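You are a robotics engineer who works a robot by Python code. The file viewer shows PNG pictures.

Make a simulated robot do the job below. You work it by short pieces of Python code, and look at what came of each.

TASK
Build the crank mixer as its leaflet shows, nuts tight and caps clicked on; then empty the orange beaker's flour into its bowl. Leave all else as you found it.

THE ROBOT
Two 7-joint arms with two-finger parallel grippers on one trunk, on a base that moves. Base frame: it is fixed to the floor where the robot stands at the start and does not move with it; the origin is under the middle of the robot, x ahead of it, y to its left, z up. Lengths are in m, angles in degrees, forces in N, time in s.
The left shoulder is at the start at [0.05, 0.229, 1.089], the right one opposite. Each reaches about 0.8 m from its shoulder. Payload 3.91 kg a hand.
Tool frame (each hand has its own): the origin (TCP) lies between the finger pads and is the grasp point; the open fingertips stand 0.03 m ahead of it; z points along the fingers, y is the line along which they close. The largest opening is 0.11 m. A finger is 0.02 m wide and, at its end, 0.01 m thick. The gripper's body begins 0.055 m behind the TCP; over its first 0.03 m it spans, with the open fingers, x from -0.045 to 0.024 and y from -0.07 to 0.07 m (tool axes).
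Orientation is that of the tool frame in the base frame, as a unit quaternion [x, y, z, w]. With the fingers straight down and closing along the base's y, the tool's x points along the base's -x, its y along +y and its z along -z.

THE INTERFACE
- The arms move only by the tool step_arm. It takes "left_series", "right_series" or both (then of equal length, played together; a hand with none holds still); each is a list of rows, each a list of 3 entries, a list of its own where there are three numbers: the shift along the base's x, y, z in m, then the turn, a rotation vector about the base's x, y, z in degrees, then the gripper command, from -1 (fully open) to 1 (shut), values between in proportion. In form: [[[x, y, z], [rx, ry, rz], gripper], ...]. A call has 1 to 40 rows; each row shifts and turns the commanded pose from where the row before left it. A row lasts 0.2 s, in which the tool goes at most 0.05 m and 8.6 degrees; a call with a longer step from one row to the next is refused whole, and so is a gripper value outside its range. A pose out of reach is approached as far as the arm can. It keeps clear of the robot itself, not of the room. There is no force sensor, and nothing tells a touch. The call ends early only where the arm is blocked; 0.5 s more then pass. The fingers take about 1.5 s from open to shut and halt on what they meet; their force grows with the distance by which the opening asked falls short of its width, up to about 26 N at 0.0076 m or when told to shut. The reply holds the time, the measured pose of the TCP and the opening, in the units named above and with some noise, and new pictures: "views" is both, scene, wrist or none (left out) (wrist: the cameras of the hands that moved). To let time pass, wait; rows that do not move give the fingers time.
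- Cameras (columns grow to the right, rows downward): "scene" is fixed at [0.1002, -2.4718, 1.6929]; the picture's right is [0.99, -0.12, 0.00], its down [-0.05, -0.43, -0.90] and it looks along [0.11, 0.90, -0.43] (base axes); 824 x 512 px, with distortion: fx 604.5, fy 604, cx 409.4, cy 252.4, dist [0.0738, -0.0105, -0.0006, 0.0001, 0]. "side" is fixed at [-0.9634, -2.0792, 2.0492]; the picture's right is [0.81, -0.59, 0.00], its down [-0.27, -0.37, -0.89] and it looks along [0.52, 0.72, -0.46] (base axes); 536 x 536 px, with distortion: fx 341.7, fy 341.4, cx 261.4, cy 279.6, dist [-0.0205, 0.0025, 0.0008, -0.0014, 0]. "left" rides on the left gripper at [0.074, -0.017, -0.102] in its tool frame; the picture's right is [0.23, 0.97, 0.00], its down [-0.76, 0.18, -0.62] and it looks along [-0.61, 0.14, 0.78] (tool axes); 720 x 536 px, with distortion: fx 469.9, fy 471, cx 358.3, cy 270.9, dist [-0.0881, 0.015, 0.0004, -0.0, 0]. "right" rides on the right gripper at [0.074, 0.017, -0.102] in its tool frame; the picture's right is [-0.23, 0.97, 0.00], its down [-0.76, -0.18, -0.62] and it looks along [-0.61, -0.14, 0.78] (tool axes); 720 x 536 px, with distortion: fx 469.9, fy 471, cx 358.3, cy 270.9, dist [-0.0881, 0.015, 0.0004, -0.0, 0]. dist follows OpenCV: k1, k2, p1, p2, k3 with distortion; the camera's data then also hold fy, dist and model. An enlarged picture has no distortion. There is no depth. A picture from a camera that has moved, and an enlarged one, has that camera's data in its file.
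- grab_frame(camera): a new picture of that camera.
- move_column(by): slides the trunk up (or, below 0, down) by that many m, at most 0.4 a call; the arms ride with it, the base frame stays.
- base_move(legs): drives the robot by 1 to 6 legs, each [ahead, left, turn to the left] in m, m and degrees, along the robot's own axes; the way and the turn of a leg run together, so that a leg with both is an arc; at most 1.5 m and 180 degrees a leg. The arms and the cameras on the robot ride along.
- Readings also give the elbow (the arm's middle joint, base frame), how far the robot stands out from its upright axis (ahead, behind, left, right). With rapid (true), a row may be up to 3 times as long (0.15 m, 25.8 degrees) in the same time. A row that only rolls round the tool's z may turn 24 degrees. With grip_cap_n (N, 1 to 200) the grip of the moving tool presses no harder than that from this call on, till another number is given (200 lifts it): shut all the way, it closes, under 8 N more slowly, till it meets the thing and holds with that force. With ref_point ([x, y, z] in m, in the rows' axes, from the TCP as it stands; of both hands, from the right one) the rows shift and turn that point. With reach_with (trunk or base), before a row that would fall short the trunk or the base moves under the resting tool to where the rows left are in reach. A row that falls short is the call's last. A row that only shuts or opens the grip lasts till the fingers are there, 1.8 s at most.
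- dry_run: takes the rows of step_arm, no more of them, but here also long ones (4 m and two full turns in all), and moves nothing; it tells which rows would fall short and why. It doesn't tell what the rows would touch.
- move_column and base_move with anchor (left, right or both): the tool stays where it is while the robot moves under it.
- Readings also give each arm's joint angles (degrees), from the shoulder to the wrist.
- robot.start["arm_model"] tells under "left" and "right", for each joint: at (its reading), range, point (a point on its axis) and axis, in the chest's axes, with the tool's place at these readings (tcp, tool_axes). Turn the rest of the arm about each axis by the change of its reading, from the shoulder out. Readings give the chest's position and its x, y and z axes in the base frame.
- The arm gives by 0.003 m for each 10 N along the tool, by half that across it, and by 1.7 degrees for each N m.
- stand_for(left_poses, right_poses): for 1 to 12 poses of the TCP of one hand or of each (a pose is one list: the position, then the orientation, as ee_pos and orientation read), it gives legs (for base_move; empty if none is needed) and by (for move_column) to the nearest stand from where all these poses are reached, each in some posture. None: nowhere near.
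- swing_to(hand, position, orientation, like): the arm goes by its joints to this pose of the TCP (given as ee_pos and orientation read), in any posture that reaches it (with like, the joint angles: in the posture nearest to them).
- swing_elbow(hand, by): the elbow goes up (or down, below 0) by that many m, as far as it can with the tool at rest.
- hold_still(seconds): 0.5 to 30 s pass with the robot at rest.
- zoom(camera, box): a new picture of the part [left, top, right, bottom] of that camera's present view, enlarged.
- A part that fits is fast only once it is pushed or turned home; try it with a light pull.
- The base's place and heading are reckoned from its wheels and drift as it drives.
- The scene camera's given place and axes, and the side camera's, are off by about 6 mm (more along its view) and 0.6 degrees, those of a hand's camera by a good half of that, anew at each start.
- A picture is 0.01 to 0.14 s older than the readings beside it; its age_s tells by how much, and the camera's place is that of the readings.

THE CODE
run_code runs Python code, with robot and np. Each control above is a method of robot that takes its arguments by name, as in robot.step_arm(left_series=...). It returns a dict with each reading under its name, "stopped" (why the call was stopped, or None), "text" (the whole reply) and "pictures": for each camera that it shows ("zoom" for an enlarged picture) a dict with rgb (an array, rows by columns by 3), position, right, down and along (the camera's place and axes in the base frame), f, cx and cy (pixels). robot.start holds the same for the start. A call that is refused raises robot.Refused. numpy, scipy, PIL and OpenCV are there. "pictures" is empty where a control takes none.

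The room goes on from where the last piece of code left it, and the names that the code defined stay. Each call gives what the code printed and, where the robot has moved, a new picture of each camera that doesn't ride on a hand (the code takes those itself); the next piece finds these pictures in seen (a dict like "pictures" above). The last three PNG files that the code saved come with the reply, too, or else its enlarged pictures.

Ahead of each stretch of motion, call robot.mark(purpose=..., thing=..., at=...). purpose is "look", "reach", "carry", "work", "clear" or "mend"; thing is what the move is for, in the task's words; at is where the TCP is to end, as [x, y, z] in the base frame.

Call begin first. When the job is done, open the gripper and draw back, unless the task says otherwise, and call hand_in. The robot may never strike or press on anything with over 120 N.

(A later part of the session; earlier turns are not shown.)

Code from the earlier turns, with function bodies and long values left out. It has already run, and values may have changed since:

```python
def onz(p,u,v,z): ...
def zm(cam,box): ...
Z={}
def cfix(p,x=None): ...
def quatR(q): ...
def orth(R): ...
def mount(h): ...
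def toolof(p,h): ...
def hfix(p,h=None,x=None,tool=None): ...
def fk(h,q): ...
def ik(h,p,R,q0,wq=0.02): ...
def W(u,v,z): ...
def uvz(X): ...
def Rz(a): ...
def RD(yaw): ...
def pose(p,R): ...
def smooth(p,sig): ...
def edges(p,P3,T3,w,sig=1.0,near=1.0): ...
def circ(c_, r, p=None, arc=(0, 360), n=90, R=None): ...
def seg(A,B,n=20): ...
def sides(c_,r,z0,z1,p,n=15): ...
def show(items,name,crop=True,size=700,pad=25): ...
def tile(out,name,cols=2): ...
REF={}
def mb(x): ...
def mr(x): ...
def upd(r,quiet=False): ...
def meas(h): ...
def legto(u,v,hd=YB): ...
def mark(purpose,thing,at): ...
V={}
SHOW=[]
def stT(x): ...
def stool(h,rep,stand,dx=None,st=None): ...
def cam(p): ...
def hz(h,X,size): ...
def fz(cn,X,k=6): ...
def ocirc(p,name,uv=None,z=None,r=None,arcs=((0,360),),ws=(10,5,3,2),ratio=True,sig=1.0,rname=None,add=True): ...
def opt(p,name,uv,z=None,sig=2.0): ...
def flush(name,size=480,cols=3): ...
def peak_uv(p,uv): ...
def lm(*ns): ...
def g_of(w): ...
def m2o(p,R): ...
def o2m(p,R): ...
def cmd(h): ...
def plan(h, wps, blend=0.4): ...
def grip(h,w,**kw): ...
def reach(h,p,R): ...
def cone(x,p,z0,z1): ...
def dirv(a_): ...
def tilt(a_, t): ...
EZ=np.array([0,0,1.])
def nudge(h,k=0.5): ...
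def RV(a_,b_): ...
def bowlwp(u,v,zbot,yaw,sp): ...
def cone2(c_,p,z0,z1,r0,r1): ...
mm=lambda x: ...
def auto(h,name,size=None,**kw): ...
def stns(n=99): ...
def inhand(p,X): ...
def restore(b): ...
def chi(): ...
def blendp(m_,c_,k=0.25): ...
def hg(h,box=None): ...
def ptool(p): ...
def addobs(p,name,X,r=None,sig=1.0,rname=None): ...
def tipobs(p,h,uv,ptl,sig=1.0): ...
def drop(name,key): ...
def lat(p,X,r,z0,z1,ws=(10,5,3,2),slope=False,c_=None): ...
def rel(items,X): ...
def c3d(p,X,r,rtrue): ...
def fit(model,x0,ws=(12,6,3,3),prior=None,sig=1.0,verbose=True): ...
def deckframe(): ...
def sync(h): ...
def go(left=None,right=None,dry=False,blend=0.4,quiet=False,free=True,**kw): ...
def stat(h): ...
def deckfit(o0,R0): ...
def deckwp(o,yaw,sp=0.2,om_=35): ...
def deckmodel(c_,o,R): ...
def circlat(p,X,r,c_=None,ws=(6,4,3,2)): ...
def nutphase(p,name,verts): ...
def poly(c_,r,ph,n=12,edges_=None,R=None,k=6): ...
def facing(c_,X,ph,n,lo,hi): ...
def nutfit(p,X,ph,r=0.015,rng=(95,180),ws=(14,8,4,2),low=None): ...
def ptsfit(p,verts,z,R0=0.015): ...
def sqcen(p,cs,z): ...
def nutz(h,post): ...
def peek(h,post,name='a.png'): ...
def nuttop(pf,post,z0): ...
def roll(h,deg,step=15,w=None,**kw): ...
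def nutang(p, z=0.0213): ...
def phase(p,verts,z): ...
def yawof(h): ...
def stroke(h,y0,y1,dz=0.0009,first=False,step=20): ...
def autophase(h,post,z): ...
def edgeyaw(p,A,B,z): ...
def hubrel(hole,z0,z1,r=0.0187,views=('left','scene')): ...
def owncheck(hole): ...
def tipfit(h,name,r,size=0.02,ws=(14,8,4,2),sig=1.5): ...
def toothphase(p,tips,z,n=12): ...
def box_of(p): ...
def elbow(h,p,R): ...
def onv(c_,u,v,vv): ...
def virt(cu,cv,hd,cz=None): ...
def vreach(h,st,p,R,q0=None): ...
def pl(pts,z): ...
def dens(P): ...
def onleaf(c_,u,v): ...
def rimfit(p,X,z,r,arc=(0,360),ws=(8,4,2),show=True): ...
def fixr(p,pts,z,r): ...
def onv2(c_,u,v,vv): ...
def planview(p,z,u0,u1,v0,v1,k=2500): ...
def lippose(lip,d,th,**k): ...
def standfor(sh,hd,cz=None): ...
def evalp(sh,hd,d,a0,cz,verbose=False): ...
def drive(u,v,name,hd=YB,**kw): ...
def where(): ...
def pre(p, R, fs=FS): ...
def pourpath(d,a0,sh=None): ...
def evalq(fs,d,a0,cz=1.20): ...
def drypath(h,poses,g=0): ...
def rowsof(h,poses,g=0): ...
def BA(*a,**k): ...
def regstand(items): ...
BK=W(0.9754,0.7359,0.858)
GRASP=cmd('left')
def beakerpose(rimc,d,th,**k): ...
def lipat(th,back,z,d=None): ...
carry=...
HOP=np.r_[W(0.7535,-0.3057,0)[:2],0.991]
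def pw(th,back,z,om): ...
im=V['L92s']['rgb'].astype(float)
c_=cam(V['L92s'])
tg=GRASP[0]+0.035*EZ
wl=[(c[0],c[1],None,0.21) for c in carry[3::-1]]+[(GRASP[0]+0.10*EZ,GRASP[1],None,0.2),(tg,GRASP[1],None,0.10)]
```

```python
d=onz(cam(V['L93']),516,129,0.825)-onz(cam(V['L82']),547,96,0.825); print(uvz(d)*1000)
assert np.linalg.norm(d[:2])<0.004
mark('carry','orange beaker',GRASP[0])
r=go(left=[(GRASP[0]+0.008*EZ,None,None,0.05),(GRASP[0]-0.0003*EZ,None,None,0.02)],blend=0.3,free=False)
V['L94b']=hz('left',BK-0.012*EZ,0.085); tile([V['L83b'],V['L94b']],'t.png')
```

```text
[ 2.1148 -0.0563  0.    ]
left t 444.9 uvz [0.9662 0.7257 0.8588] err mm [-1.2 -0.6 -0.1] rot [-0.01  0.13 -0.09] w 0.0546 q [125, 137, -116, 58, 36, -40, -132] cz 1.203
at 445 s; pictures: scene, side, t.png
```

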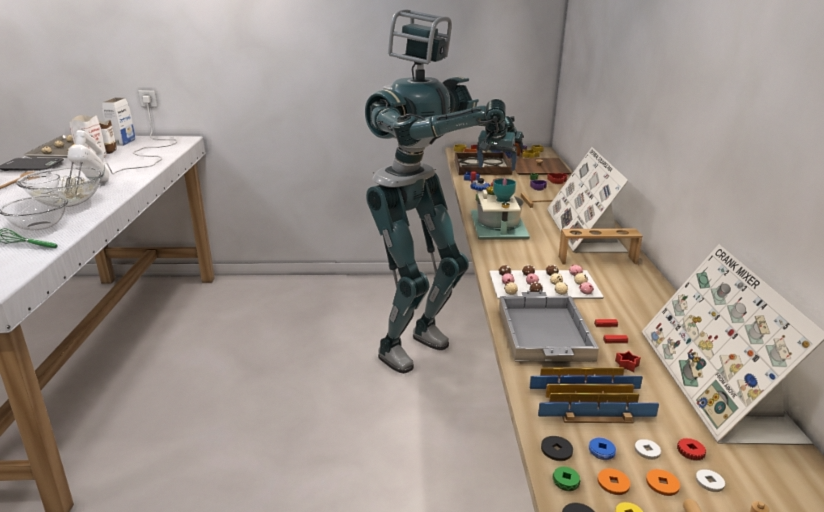

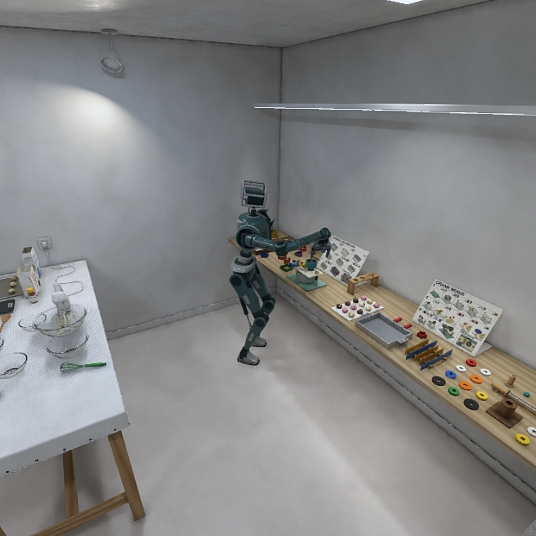

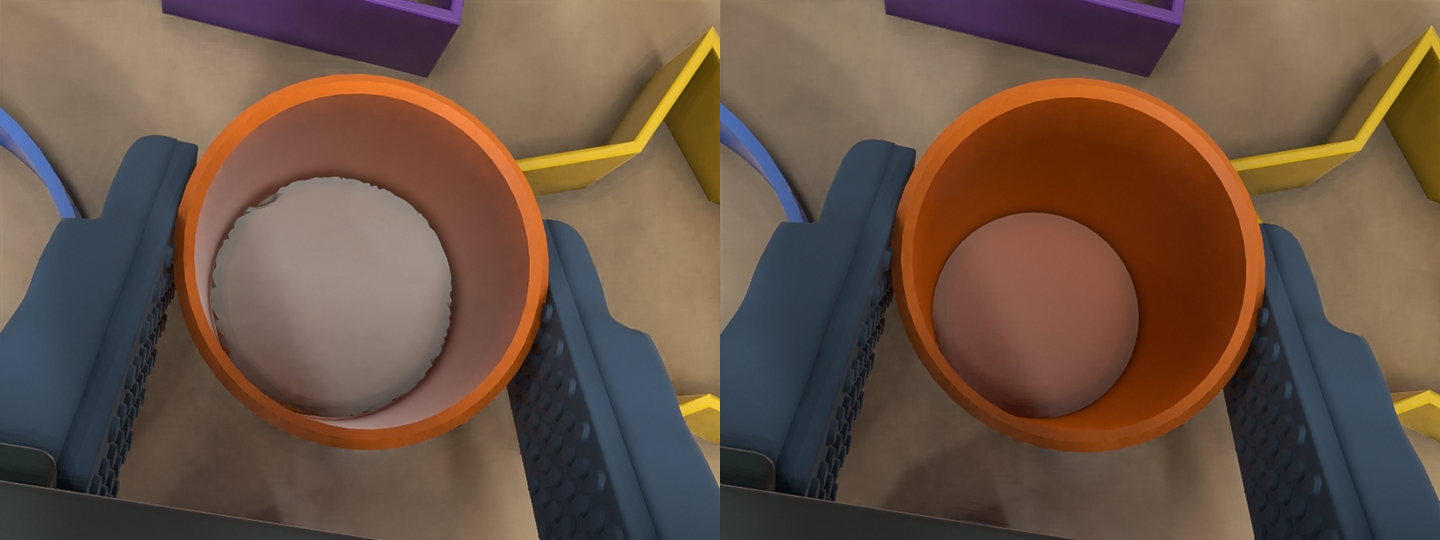

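```python
p0,R0=cmd('left')
endL=W(0.96,0.56,1.05)
mark('clear','orange beaker',endL)
grip('left',0.076)
wl=[(p0+0.065*EZ-0.02*dirv(57),None,None,0.12),(endL,None,0.11,0.2)]
wr=[(W(0.58,-0.50,1.13),tilt(50,28)@RD(50),0.11,0.12)]
r=go(left=wl,right=wr)
print(list(REF.keys()))
V['R95']=hg('right'); V['L95']=hg('left'); tile([V['R95'],V['L95']],'t.png')
```

```text
left t 445.7 uvz [0.9644 0.7259 0.8572] err mm [-3.  -0.4 -1.7] rot [-0.05  0.11 -0.04] w 0.0757 q [126, 137, -116, 58, 36, -40, -132] cz 1.2029
left t 448.1 uvz [0.9572 0.5603 1.0493] err mm [-2.8  0.3 -0.7] rot [-0.23 -0.19 -0.15] w 0.1081 q [109, 143, -94, 111, 38, -83, -114] cz 1.2027
right t 448.1 uvz [ 0.5776 -0.4982  1.13  ] err mm [-2.3  1.8 -0. ] rot [-0.16  0.1  -0.04] w 0.1087 q [86, 57, -67, 84, 112, -98, -62] cz 1.2027
[('scene', (440, 135, 577, 220)), ('scene', (455, 185, 592, 270)), ('scene', (545, 195, 682, 280)), ('scene', (475, 255, 612, 340)), ('scene', (570, 245, 707, 330)), ('scene', (490, 320, 700, 450)), ('scene', (500, 400, 824, 512)), ('side', (225, 205, 314, 294)), ('side', (270, 230, 359, 319)), ('side', (325, 250, 414, 339)), ('side', (350, 290, 470, 410)), ('side', (420, 340, 536, 456))]
at 448 s; pictures: scene, side, t.png
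```

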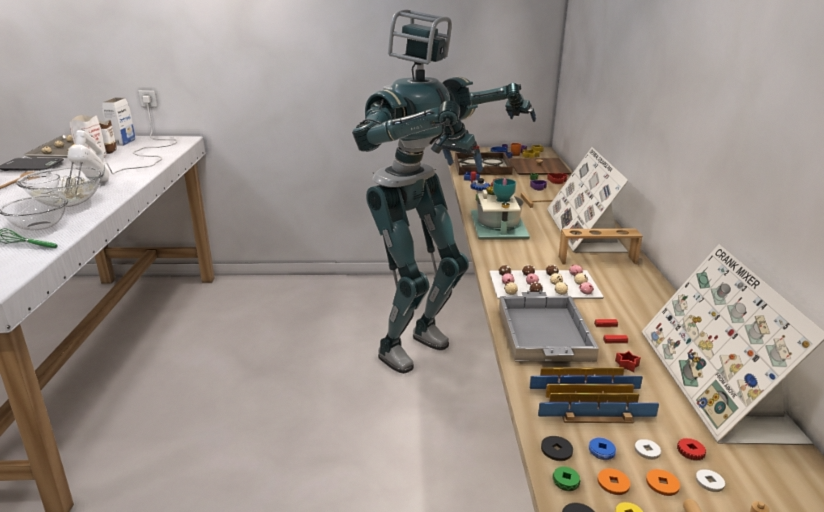

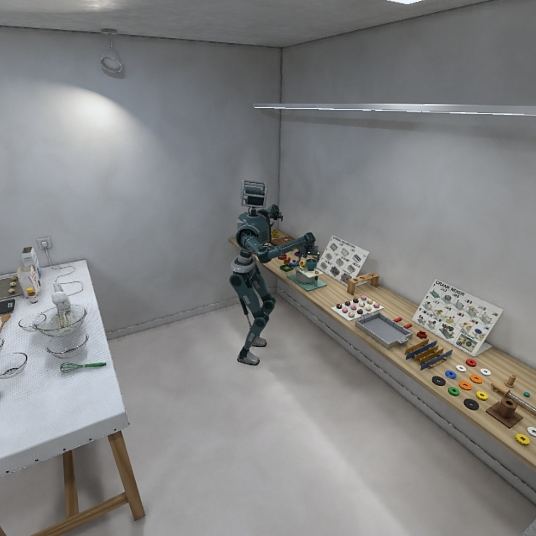

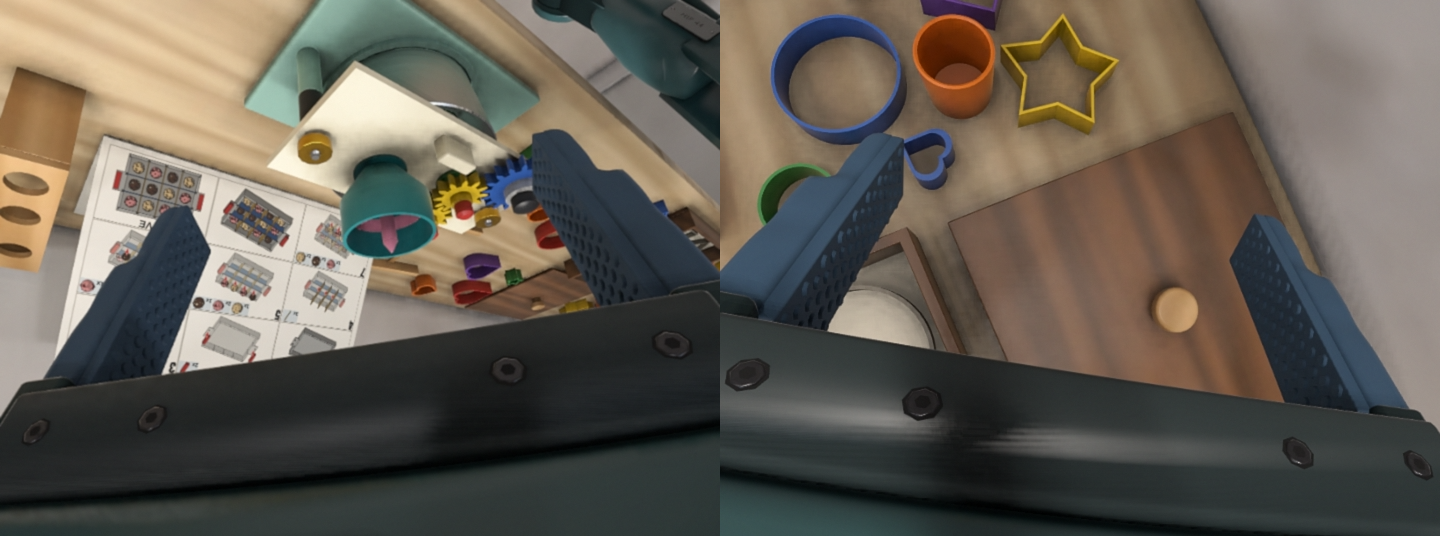

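```python
ks=[k for k in REF if k[0]=='scene']
def pair(k):
    o=REF[k]; o=o['rgb'] if isinstance(o,dict) else o; n=zm(k[0],list(k[1]))['rgb']; return [o,n]
tile(pair(ks[0])+pair(ks[1])+pair(ks[2]),'a.png')
tile(pair(ks[3])+pair(ks[4])+pair(ks[5]),'b.png')
m1=hz('right',W(0.74,-0.27,0.92),0.26)
tile(pair(ks[6])+[m1,fz('side',W(0.75,-0.27,0.88),6)],'c.png')
```

```text
at 448 s; pictures: a.png, b.png, c.png
```

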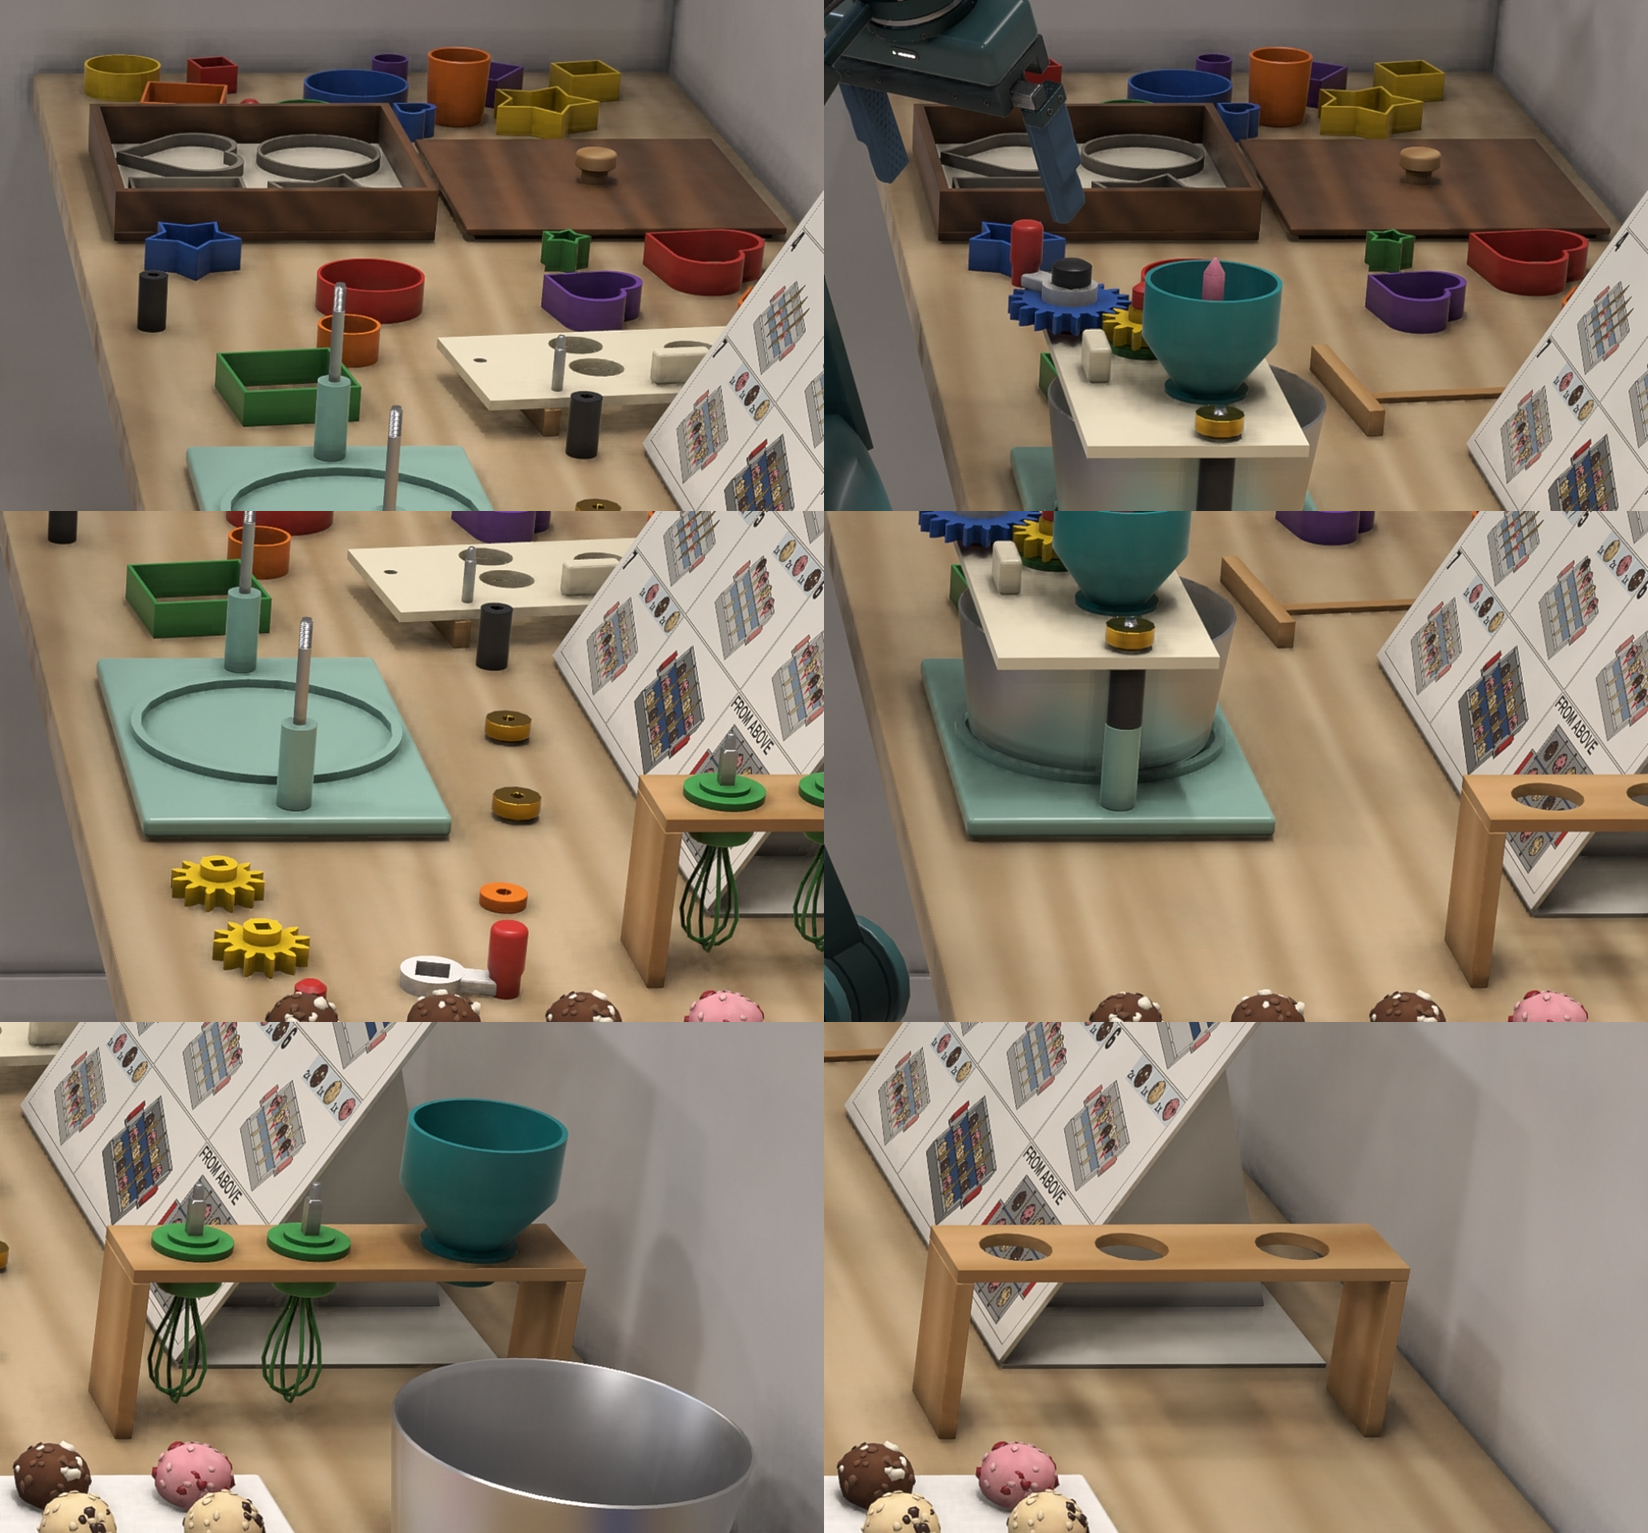

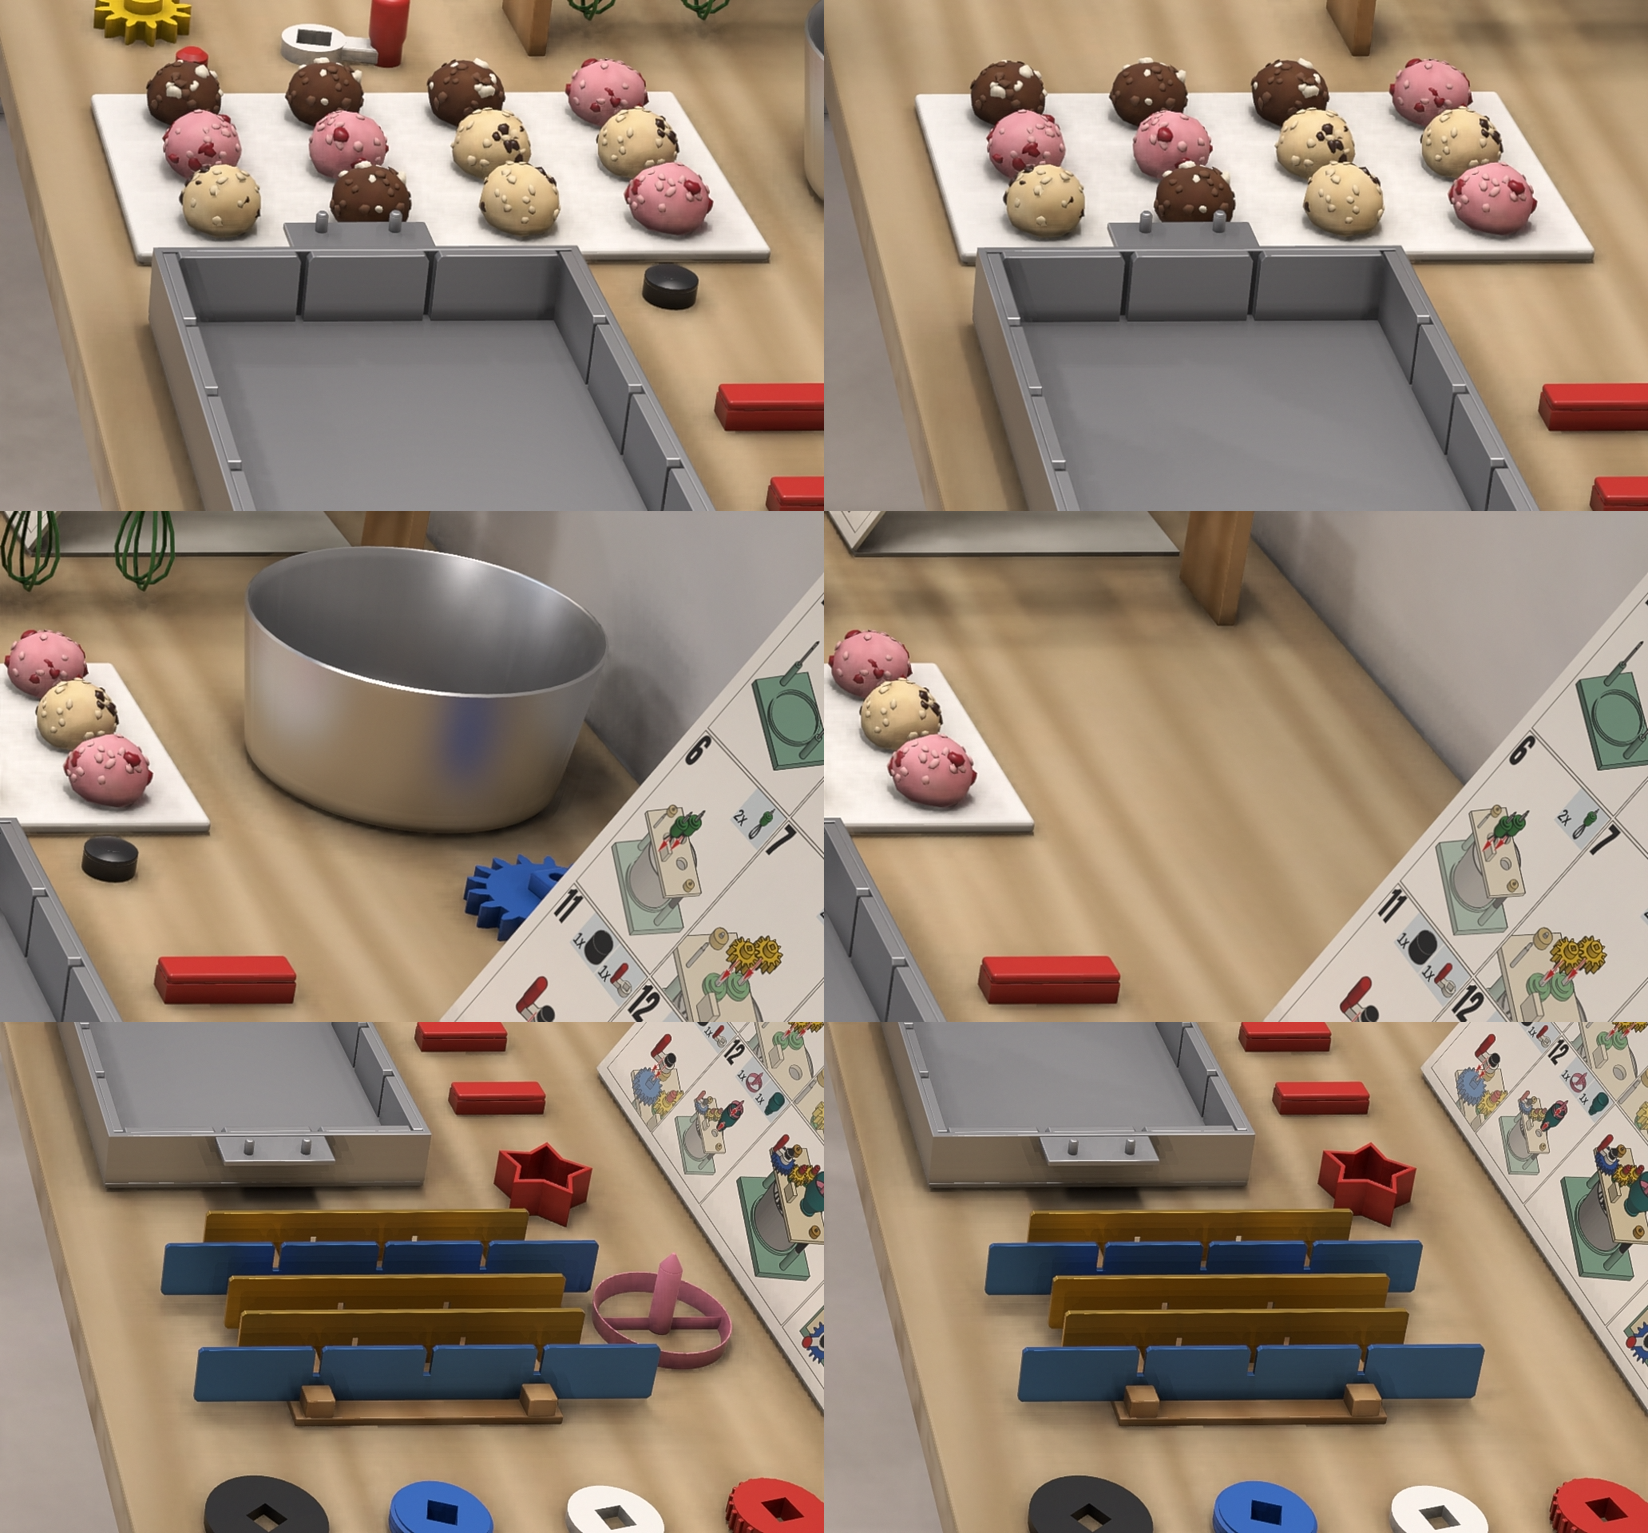

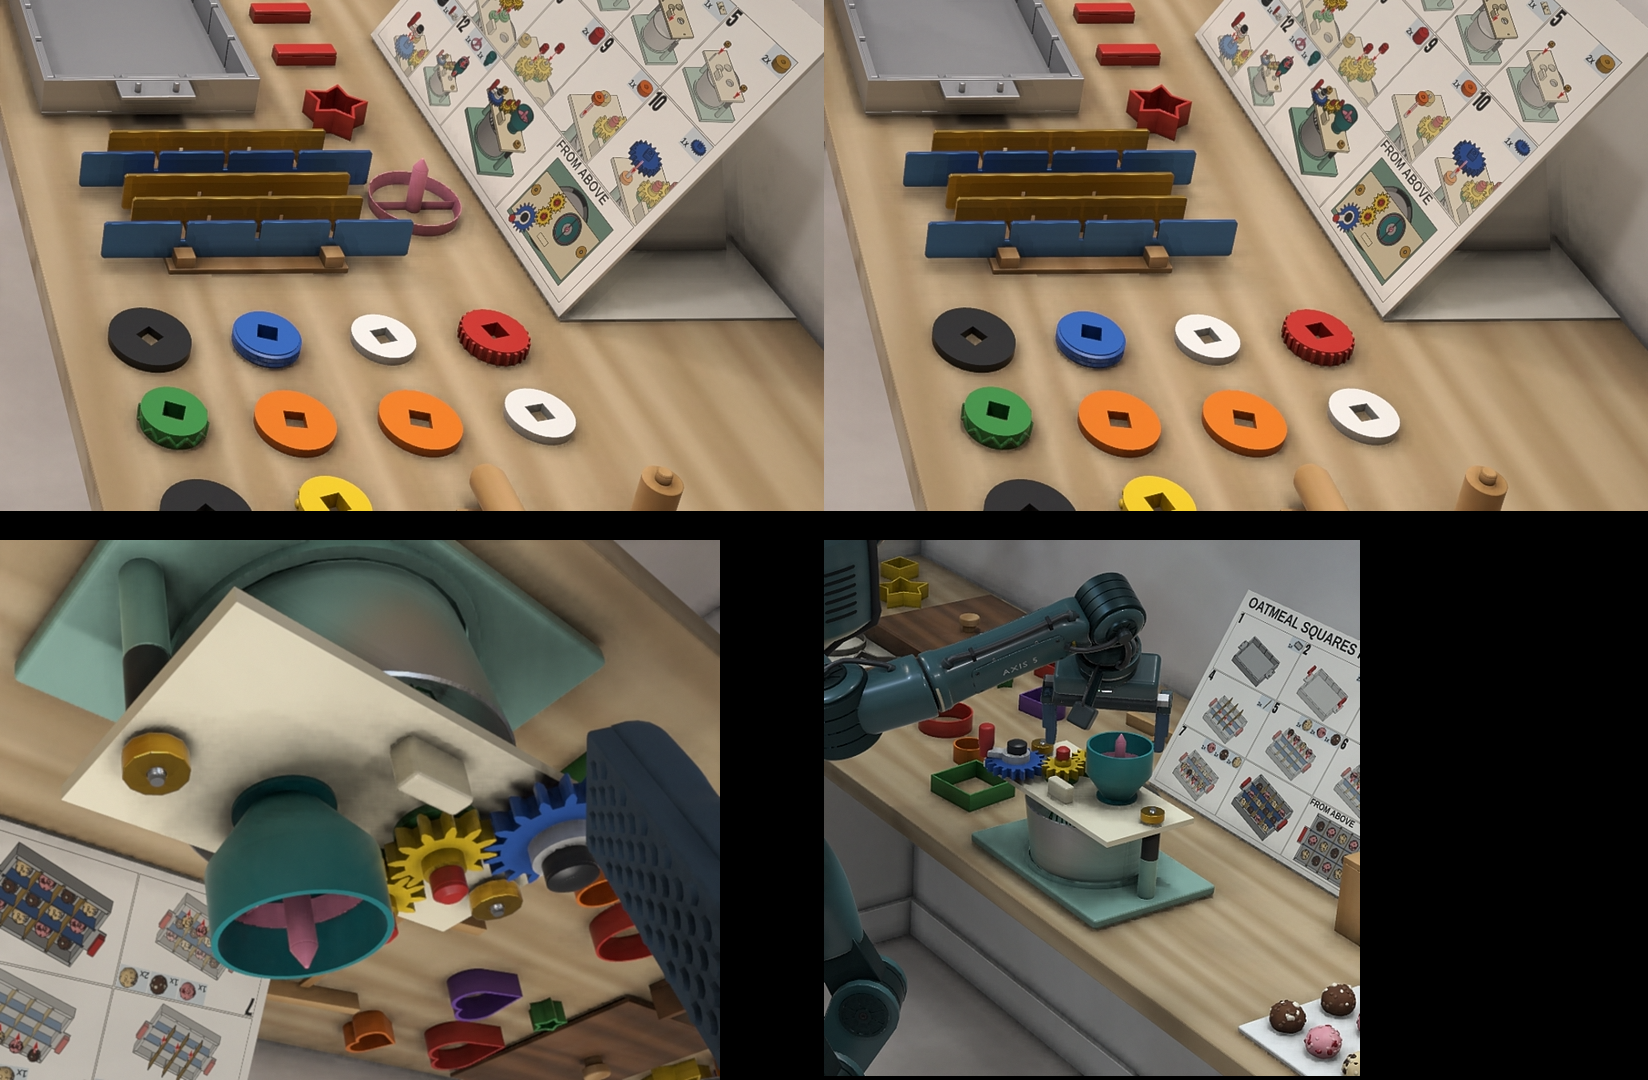

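Request:
hand_in()

```text
Handed in.
```

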